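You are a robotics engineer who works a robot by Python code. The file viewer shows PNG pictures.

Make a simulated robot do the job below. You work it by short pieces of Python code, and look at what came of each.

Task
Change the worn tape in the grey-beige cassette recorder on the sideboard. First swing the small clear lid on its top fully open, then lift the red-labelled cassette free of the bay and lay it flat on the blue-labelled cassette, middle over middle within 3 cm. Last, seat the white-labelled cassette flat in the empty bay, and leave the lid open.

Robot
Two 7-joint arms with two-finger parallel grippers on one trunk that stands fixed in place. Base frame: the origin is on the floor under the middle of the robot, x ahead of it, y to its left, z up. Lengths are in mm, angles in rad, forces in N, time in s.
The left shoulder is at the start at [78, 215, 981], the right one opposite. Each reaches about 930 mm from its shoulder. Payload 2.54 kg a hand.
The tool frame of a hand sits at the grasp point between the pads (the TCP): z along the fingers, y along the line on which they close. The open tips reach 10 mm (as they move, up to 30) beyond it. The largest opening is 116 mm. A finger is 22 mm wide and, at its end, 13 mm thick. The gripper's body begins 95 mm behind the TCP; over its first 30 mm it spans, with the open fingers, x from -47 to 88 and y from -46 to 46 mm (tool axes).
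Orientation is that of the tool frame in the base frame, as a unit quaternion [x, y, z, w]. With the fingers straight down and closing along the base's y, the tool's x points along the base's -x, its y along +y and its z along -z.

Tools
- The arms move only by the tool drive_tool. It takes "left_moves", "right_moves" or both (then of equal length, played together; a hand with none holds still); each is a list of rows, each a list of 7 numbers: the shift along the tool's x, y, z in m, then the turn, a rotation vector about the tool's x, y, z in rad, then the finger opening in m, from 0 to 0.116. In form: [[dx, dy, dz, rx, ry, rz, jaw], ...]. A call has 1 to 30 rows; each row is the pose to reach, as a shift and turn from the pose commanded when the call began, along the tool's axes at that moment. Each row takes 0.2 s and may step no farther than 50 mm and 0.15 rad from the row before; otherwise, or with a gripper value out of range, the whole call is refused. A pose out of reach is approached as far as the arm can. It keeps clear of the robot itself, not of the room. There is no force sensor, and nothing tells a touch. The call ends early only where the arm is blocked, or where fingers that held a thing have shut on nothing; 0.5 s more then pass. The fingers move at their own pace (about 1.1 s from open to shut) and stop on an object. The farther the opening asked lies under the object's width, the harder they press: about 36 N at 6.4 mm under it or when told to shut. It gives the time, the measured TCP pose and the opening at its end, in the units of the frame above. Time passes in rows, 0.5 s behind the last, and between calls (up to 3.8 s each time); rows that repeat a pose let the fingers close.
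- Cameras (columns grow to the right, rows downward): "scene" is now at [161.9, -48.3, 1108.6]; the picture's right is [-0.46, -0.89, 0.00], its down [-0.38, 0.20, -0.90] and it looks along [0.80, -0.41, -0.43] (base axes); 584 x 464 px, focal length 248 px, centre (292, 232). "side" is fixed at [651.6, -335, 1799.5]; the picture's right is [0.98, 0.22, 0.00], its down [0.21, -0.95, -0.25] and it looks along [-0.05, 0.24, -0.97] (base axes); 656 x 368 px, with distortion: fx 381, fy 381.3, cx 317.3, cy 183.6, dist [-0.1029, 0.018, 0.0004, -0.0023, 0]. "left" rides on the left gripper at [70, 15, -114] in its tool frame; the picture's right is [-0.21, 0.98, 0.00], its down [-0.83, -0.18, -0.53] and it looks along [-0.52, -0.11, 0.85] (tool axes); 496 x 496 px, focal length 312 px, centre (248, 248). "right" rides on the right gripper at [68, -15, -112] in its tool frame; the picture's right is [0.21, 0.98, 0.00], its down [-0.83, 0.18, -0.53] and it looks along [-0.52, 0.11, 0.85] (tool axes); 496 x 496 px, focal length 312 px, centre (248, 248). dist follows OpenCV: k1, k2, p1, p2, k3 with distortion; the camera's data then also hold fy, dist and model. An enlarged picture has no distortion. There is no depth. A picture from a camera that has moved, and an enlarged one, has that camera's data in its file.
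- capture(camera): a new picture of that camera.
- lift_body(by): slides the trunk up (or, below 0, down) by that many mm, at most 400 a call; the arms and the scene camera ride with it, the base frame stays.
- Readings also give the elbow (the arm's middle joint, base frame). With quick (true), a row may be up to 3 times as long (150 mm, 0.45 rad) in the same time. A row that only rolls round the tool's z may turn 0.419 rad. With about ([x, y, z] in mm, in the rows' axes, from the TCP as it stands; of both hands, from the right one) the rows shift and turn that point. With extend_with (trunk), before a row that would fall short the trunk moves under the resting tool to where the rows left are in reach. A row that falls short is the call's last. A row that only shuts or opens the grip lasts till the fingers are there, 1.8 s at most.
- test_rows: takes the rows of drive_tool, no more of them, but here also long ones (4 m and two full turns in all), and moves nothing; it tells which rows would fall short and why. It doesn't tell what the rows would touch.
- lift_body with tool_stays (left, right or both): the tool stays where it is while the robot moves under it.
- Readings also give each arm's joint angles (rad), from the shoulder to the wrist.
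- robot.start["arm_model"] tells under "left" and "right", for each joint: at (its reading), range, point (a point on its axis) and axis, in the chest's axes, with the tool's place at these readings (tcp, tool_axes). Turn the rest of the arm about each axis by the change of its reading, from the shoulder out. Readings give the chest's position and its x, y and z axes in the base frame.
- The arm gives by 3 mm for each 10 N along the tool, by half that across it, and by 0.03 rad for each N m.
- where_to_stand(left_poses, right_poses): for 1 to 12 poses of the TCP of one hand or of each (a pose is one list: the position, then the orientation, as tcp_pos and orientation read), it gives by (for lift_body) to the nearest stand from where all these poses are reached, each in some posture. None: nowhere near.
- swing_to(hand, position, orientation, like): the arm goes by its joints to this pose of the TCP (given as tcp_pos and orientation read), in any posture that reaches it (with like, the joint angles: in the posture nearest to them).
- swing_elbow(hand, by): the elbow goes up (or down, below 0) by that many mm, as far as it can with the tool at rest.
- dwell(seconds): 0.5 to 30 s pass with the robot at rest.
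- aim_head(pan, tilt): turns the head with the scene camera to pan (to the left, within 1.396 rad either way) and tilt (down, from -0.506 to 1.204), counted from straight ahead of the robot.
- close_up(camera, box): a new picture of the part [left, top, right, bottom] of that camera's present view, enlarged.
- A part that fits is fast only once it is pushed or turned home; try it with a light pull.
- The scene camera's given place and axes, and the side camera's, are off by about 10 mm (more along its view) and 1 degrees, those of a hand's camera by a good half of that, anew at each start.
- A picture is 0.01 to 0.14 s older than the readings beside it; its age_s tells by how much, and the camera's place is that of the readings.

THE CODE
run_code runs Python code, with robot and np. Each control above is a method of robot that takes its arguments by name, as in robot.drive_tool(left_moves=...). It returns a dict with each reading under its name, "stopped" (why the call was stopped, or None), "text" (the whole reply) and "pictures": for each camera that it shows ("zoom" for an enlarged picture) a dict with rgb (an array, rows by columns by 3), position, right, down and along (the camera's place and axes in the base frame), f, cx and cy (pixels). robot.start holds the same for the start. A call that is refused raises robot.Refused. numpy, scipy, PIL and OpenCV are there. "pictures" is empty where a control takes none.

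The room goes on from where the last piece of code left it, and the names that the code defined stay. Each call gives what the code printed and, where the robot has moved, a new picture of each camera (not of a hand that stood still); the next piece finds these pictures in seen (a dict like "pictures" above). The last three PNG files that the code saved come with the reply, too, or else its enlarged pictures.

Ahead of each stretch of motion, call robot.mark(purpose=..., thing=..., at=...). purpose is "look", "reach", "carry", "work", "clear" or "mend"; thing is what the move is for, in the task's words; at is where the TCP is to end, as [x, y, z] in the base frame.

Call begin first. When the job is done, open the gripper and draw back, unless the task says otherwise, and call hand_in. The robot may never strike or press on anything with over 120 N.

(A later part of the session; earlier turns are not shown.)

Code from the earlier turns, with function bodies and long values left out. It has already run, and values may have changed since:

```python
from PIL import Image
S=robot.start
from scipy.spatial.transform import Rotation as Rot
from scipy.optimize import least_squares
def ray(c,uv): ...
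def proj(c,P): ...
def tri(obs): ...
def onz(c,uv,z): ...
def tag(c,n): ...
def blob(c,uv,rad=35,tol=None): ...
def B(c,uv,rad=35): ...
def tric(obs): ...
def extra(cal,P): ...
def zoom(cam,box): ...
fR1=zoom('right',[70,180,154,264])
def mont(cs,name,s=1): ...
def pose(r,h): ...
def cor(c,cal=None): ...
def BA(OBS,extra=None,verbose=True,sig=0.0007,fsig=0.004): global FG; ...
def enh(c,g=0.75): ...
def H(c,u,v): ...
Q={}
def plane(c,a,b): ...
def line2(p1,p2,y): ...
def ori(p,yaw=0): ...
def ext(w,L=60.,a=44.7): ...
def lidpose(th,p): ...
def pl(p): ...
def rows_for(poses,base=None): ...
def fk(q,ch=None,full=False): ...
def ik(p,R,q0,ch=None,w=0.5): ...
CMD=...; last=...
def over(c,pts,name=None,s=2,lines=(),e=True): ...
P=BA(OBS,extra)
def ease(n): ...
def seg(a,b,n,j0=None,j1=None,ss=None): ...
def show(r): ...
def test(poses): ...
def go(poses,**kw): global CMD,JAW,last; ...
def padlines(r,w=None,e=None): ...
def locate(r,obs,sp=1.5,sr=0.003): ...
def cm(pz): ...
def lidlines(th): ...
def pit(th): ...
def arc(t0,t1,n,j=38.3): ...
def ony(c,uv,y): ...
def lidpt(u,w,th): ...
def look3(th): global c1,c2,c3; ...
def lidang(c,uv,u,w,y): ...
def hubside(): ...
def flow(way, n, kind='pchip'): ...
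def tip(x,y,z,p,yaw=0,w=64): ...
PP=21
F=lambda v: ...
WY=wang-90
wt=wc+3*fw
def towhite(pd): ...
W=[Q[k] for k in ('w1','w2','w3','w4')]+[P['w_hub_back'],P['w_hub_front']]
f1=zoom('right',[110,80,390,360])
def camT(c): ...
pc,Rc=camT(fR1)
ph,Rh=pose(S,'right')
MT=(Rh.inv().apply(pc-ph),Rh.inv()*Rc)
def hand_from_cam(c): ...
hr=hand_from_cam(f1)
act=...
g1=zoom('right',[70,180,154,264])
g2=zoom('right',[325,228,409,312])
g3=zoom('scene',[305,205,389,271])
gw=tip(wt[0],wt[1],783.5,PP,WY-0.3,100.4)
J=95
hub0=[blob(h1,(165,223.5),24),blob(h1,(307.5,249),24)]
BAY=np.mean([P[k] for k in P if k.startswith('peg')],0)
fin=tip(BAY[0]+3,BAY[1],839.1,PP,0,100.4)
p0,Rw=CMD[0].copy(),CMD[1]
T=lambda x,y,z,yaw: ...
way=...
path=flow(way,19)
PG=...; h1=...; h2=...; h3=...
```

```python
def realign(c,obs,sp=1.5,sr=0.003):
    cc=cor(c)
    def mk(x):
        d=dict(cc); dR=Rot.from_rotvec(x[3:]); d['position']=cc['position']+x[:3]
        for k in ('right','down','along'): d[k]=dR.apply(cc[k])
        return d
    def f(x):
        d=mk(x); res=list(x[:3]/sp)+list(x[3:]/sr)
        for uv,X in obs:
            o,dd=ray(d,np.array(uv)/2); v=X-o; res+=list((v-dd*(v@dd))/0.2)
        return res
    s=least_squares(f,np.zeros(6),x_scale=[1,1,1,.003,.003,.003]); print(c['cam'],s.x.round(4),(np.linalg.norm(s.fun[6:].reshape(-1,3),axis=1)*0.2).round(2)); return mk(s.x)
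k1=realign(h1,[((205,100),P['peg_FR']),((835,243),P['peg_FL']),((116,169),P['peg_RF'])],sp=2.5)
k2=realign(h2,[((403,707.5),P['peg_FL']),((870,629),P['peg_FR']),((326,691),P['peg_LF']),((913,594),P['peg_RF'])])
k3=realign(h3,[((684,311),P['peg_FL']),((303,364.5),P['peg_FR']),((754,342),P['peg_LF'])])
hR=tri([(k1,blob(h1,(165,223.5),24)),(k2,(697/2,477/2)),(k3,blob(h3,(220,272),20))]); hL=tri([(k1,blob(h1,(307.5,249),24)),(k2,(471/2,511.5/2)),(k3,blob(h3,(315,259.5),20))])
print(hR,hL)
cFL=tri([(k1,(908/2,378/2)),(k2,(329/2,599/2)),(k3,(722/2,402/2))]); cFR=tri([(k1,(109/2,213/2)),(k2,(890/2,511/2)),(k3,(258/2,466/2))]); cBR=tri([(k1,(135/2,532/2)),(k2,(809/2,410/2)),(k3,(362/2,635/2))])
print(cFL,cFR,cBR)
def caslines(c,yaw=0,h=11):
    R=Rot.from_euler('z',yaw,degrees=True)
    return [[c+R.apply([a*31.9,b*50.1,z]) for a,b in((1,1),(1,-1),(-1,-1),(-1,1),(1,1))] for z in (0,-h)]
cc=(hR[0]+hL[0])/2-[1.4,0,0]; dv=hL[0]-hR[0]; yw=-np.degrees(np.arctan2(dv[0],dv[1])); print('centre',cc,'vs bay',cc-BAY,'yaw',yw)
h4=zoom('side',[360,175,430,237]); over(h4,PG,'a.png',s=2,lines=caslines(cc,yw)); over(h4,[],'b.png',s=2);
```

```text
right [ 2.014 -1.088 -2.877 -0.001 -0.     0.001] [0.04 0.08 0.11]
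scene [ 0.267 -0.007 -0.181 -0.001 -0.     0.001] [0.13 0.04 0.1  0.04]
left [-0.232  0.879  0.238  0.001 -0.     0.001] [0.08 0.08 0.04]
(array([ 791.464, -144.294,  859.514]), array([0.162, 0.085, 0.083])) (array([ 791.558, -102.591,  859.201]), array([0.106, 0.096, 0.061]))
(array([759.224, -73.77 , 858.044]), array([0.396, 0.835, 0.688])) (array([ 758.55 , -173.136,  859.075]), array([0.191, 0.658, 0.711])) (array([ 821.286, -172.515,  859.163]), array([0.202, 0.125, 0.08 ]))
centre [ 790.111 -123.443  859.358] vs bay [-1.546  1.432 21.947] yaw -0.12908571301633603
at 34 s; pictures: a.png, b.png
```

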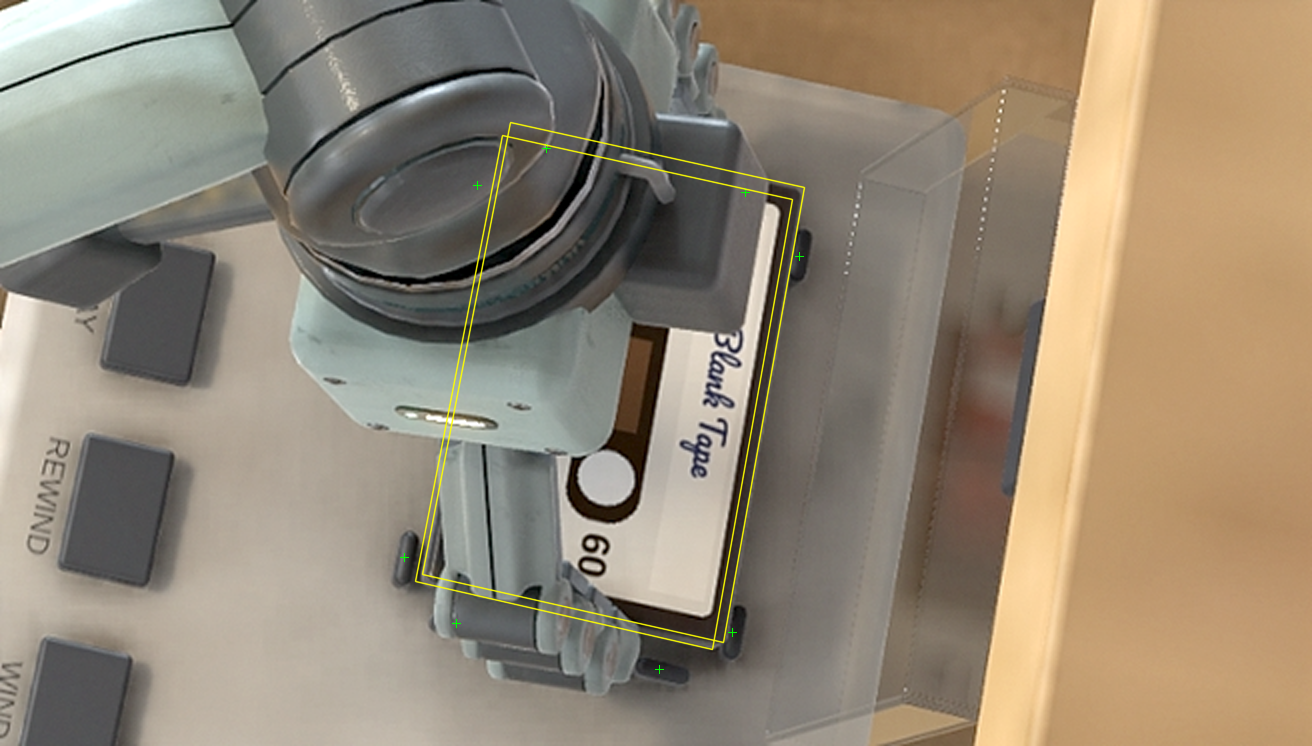

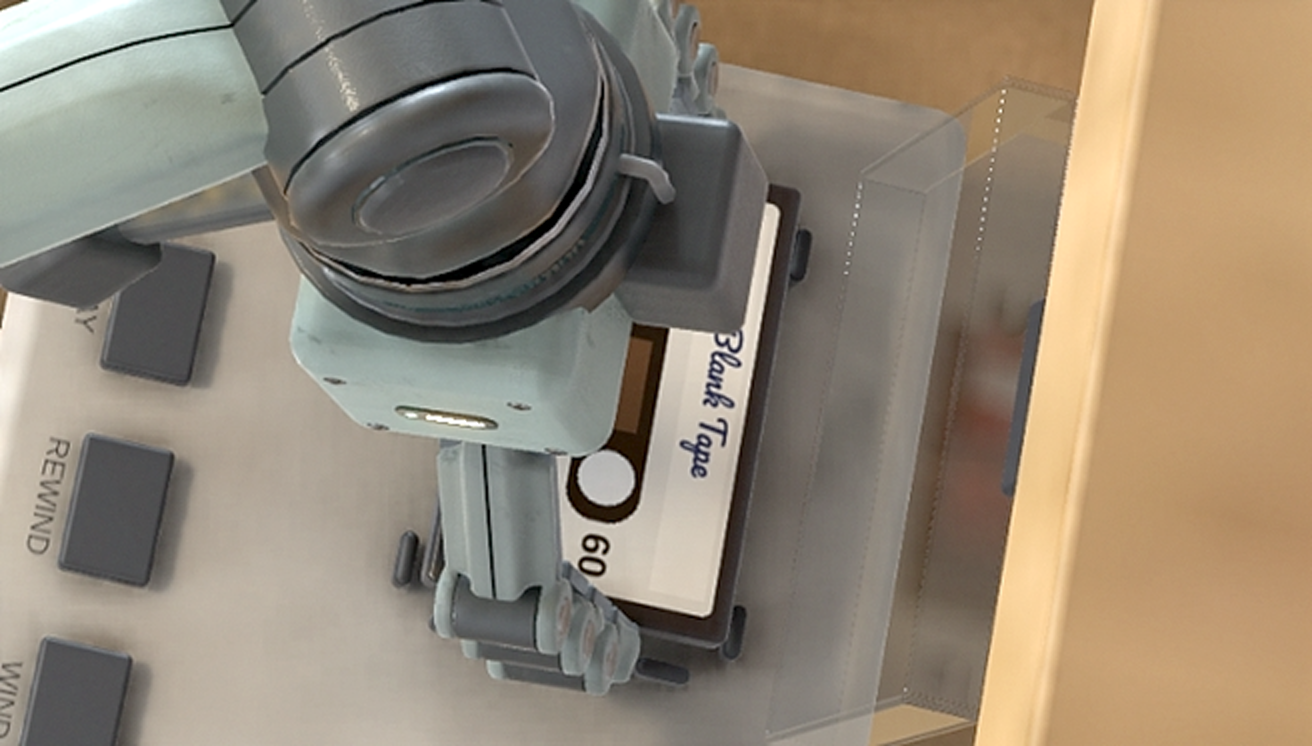

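```python
p0,Rw=CMD[0].copy(),CMD[1]
path=[(p0+[1.55*a,-1.45*a,-z],Rw,J) for a,z in ((0.7,1.0),(1,3.5),(1,7),(1,10.5),(1,13.5),(1,15.4))]
r=go(path)
h1=zoom('right',[110,100,390,380]); print(hub0,[blob(h1,(165,223.5),24),blob(h1,(307.5,249),24)])
SE=caslines(np.array([BAY[0],BAY[1],844.5]),-0.1)
over(h1,[],'a.png')
h2=zoom('scene',[168,178,252,244]); over(h2,PG,'b.png',lines=SE[:1])
h4=zoom('side',[360,175,430,237]); over(h4,[],'c.png');
```

```text
t 35.9 stopped None tcp [ 789.2 -125.7  857.2] err [0.5 0.3 1.1] rot [-0.001 -0.002  0.002] grip 100.2 q [1.815, 0.29, -1.792, 0.894, -1.501, 1.295, -2.538] elbow [409.4, -298.0, 1060.1] chest [48.7, 0.3, 982.3]
[(np.float64(164.99462365591398), np.float64(223.21182795698925)), (np.float64(307.569330199765), np.float64(249.92538190364277))] [(np.float64(164.84606986899564), np.float64(223.13973799126637)), (np.float64(307.524970273484), np.float64(249.87098692033294))]
at 36 s; pictures: scene, right, side, a.png, b.png, c.png
```

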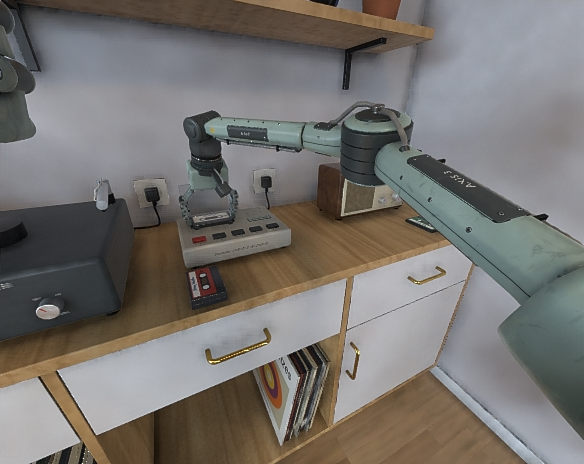

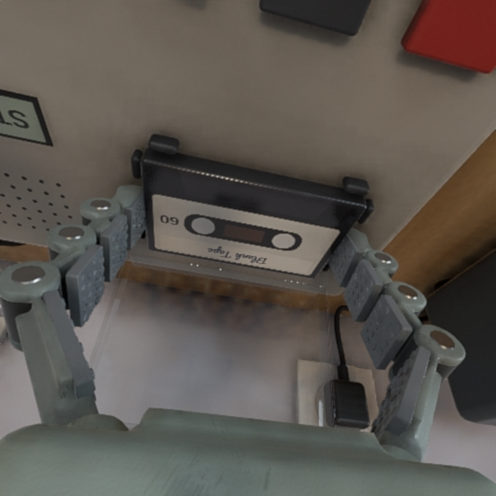

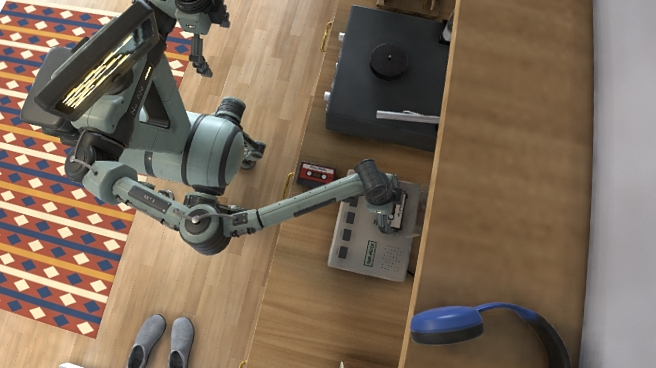

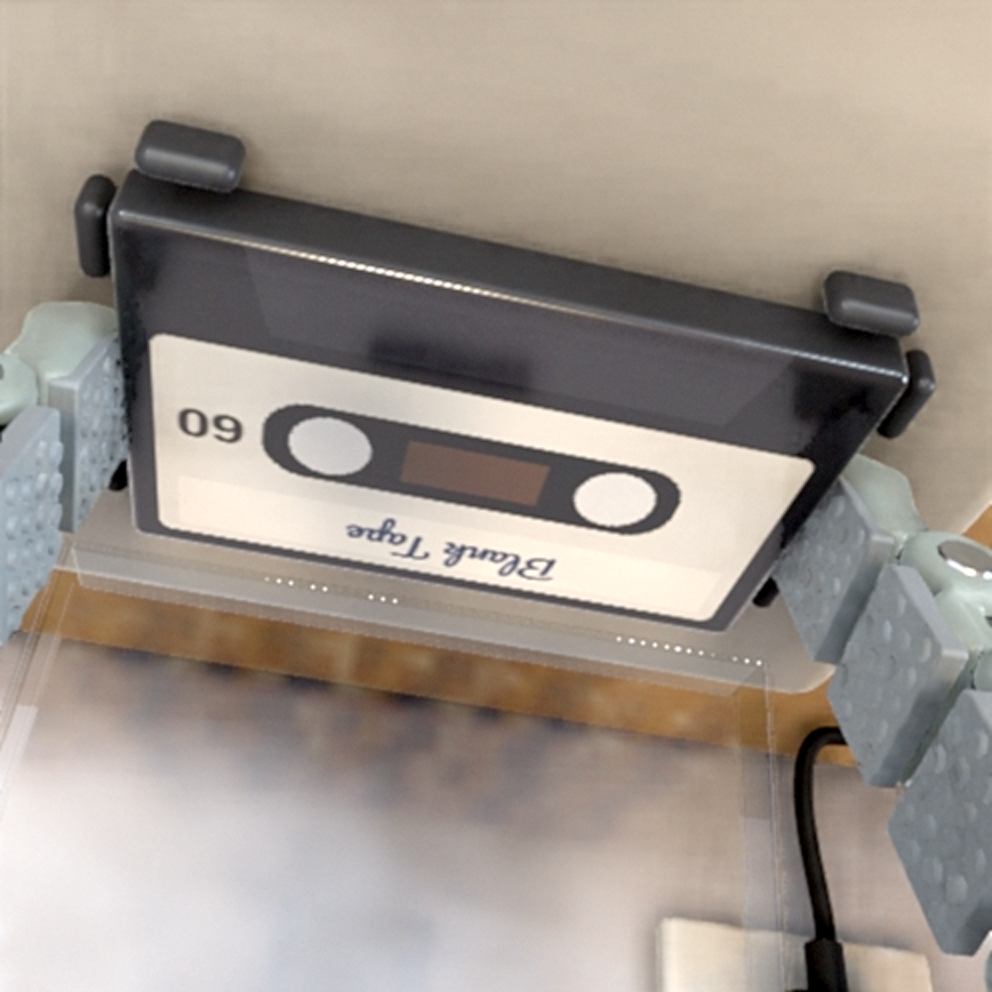

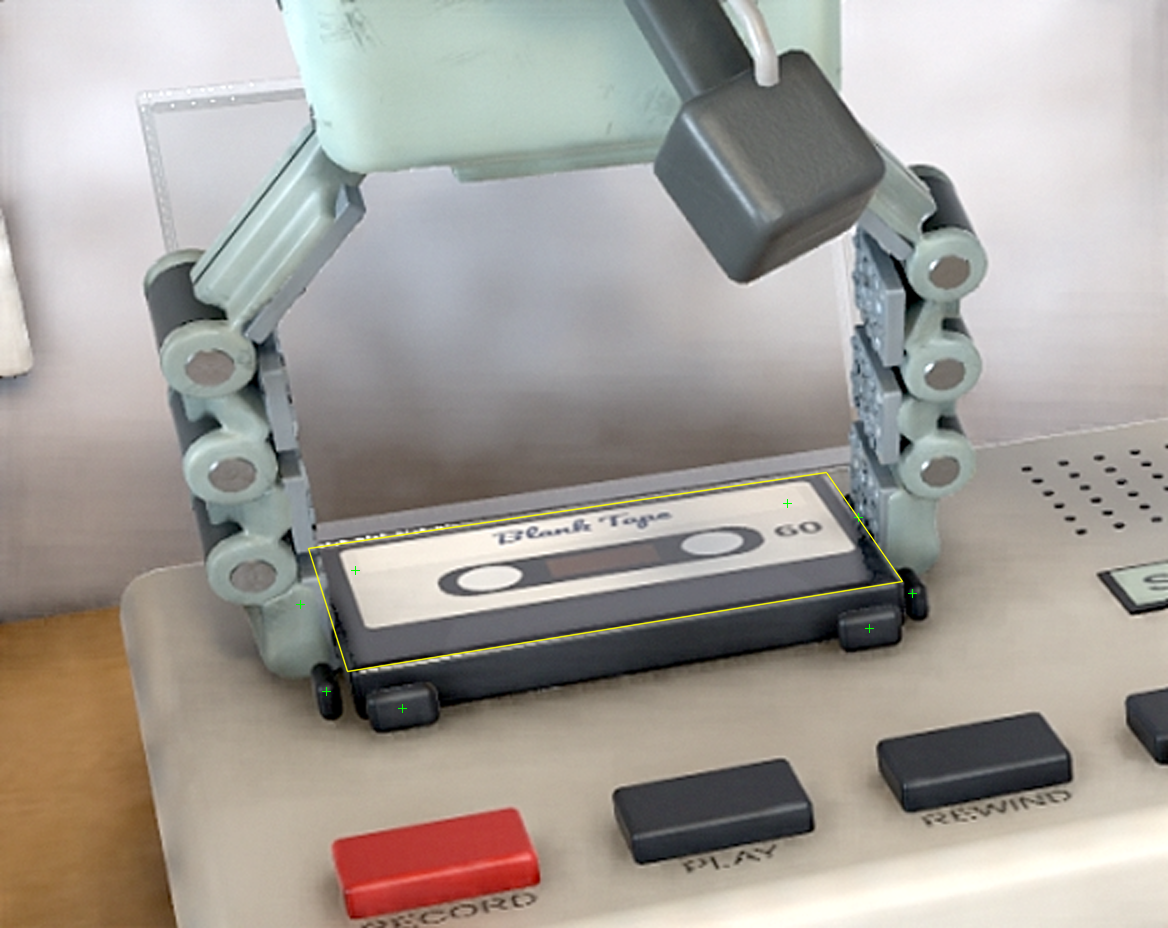

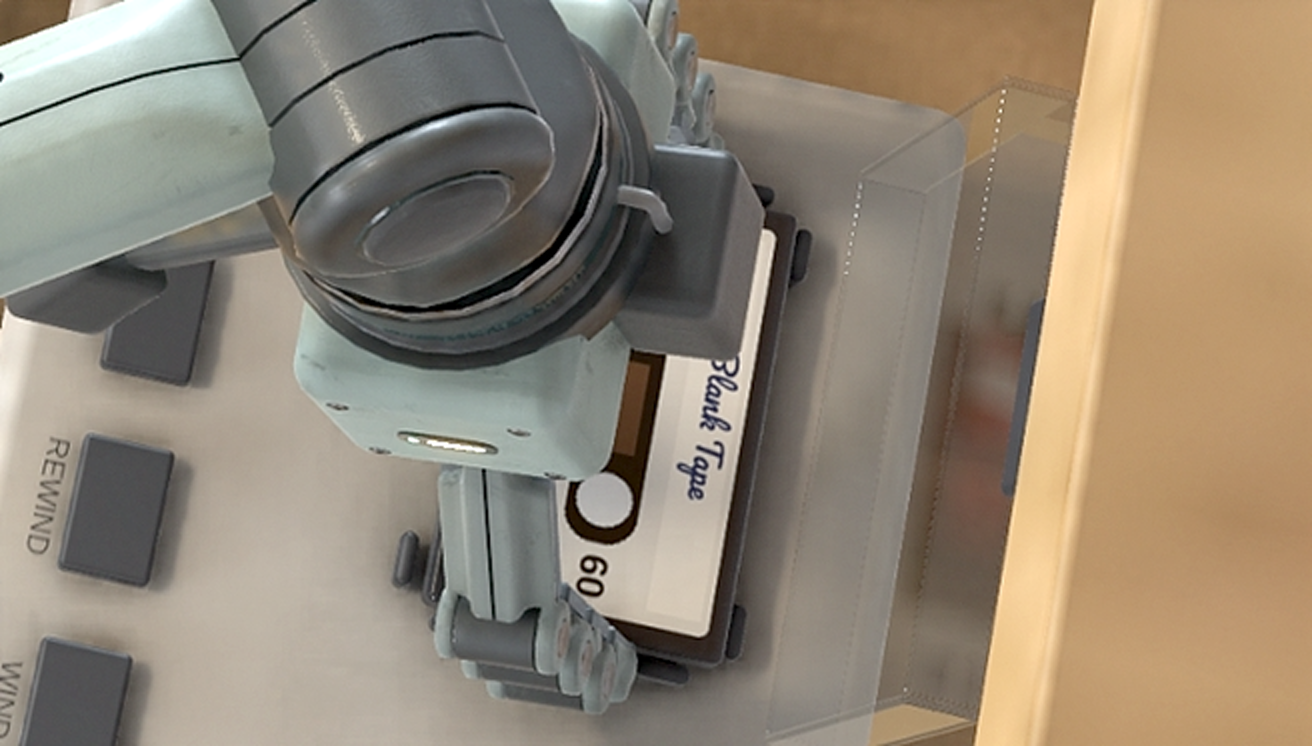

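```python
p0,Rw=CMD[0].copy(),CMD[1]
end=np.array([600.,-235.,1000.])
robot.mark(purpose='clear',thing='white-labelled cassette',at=F(end))
way=[(p0,Rw,116),(p0+[-4,0,25],Rw,116),(p0+[-45,-15,80],Rw,116),(end,Rw,116)]
path=[(p0,Rw,116)]+flow(way,11)
if 'every row' in test(path):
    r=go(path)
    m1=zoom('side',[360,175,430,237]); m2=zoom('scene',[168,172,252,238]); m3=zoom('side',[282,145,352,207]); m4=zoom('scene',[163,245,247,311])
    def hub3(ca,cb,X): return tric([(c,blob(c,proj(cor(c),X),rad)) for c,rad in((ca,17),(cb,26))])
    for s in (1,-1): print('white hub',hub3(m1,m2,np.array([BAY[0]+1.4,BAY[1]+s*20.9,844.5])))
    for k in ('b_hub_front','b_hub_back'):
        X,e=hub3(m3,m4,P[k]+[0,0,11]); print('red minus blue',X-P[k],e)
    over(m1,[],'a.png',lines=lidlines(94.5))
    m5=zoom('scene',[140,170,320,315]); over(m5,[],'b.png',e=False)
    m6=zoom('side',[290,150,430,290]); over(m6,[],'c.png',e=False)
```

```text
max step 38.0 0.0
every row is in reach
t 39.1 stopped None tcp [ 600.5 -234.9 1001.8] err [0.5 0.1 1.8] rot [ 0.001 -0.006  0.003] grip 116.1 q [2.18, 0.843, -1.723, 1.644, -1.41, 1.585, -2.354] elbow [283.8, -464.3, 1120.9] chest [48.8, 0.2, 982.3]
white hub (array([ 794.33 , -104.452,  844.2  ]), array([0.114, 0.114]))
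white hub (array([ 794.507, -146.335,  844.252]), array([0.076, 0.076]))
red minus blue [ 0.184 -0.306 10.728] [0.052 0.052]
red minus blue [ 0.229 -0.362 10.71 ] [0.008 0.008]
at 39 s; pictures: scene, right, side, a.png, b.png, c.png
```

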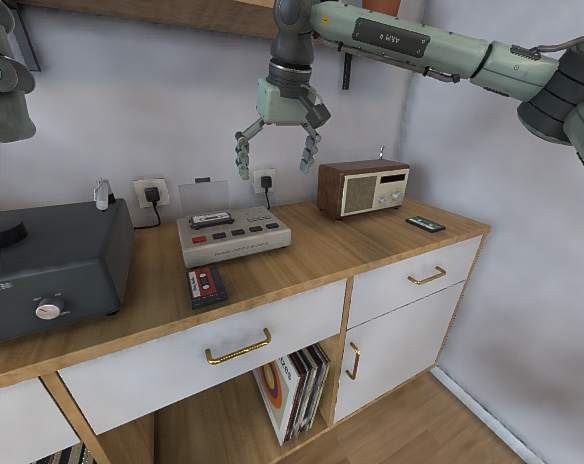

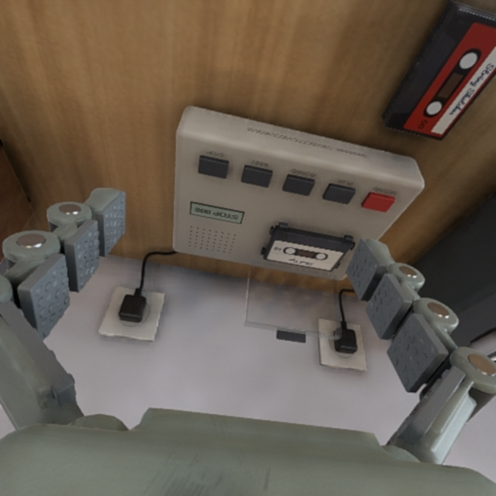

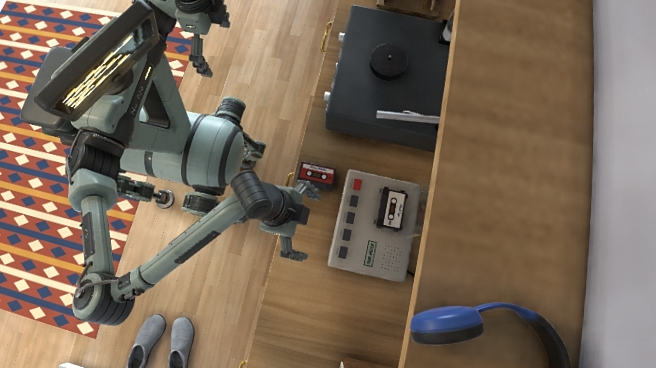

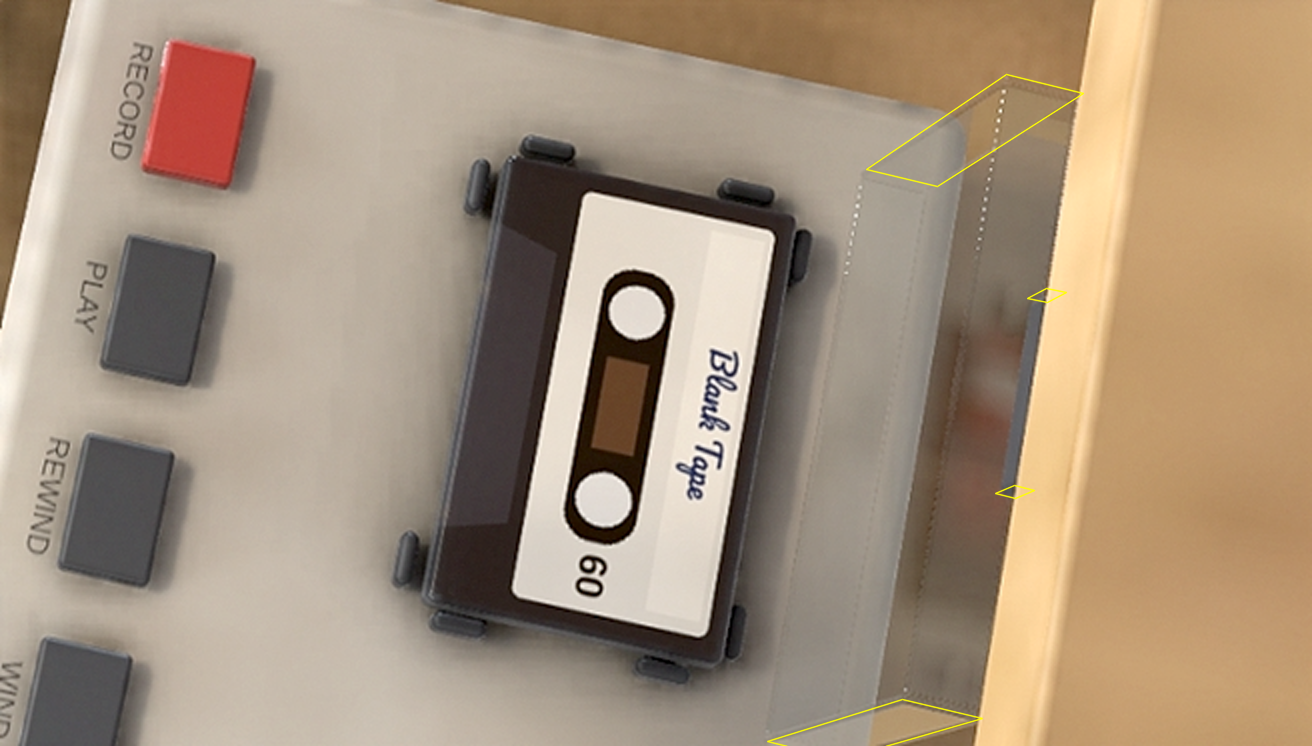

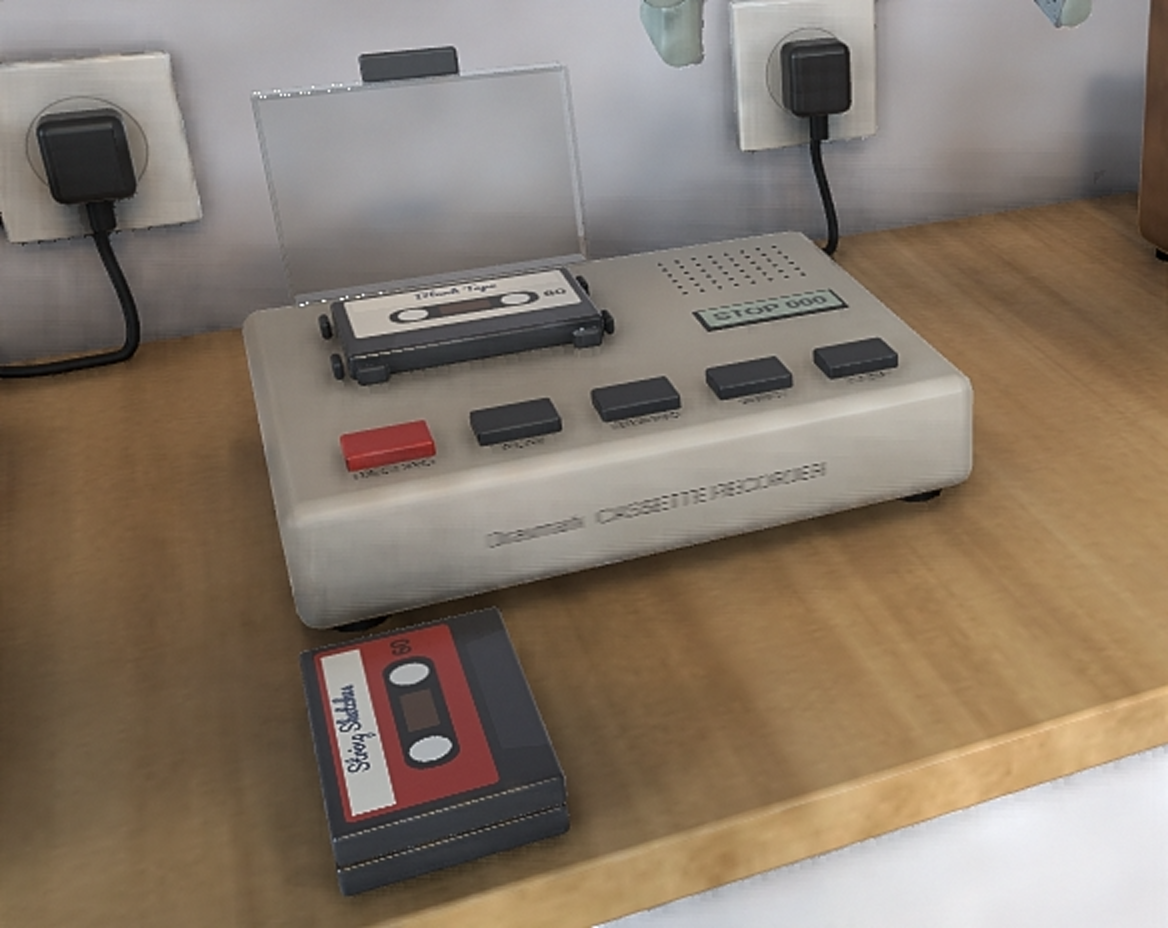

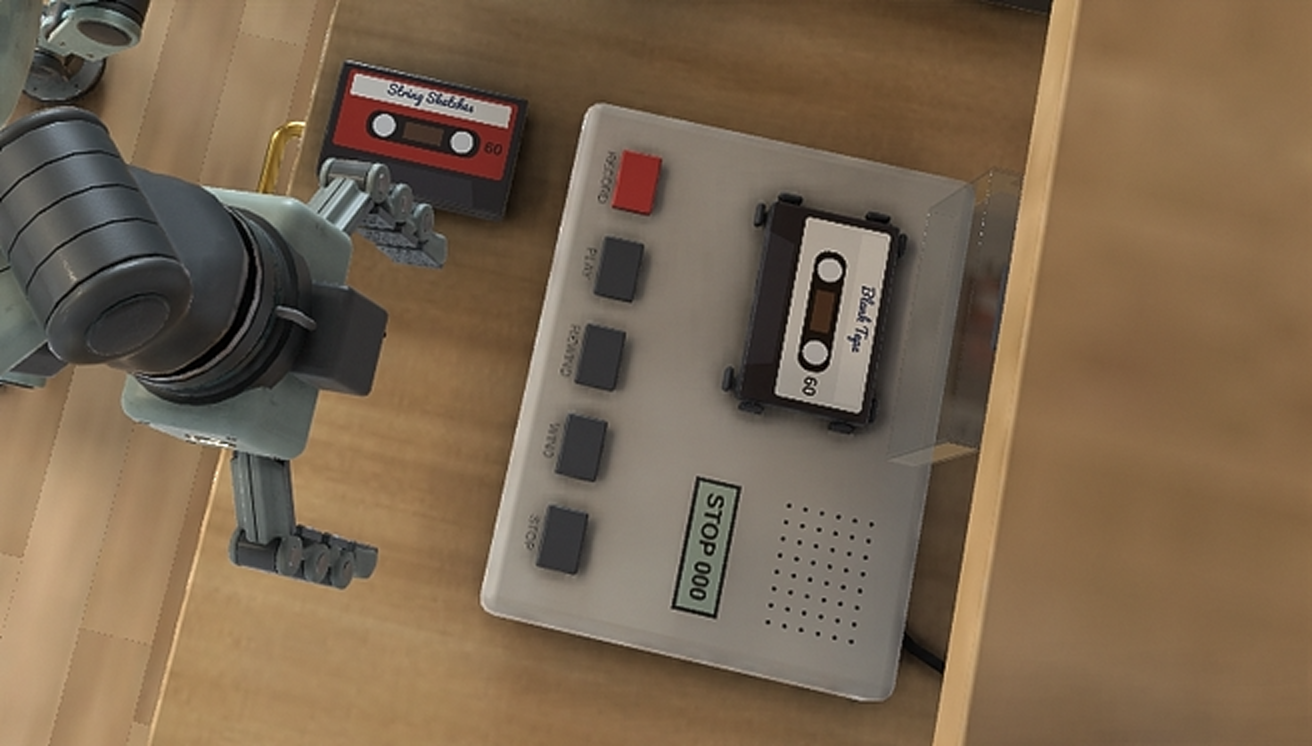

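Request:
hand_in()

```text
Handed in.
```

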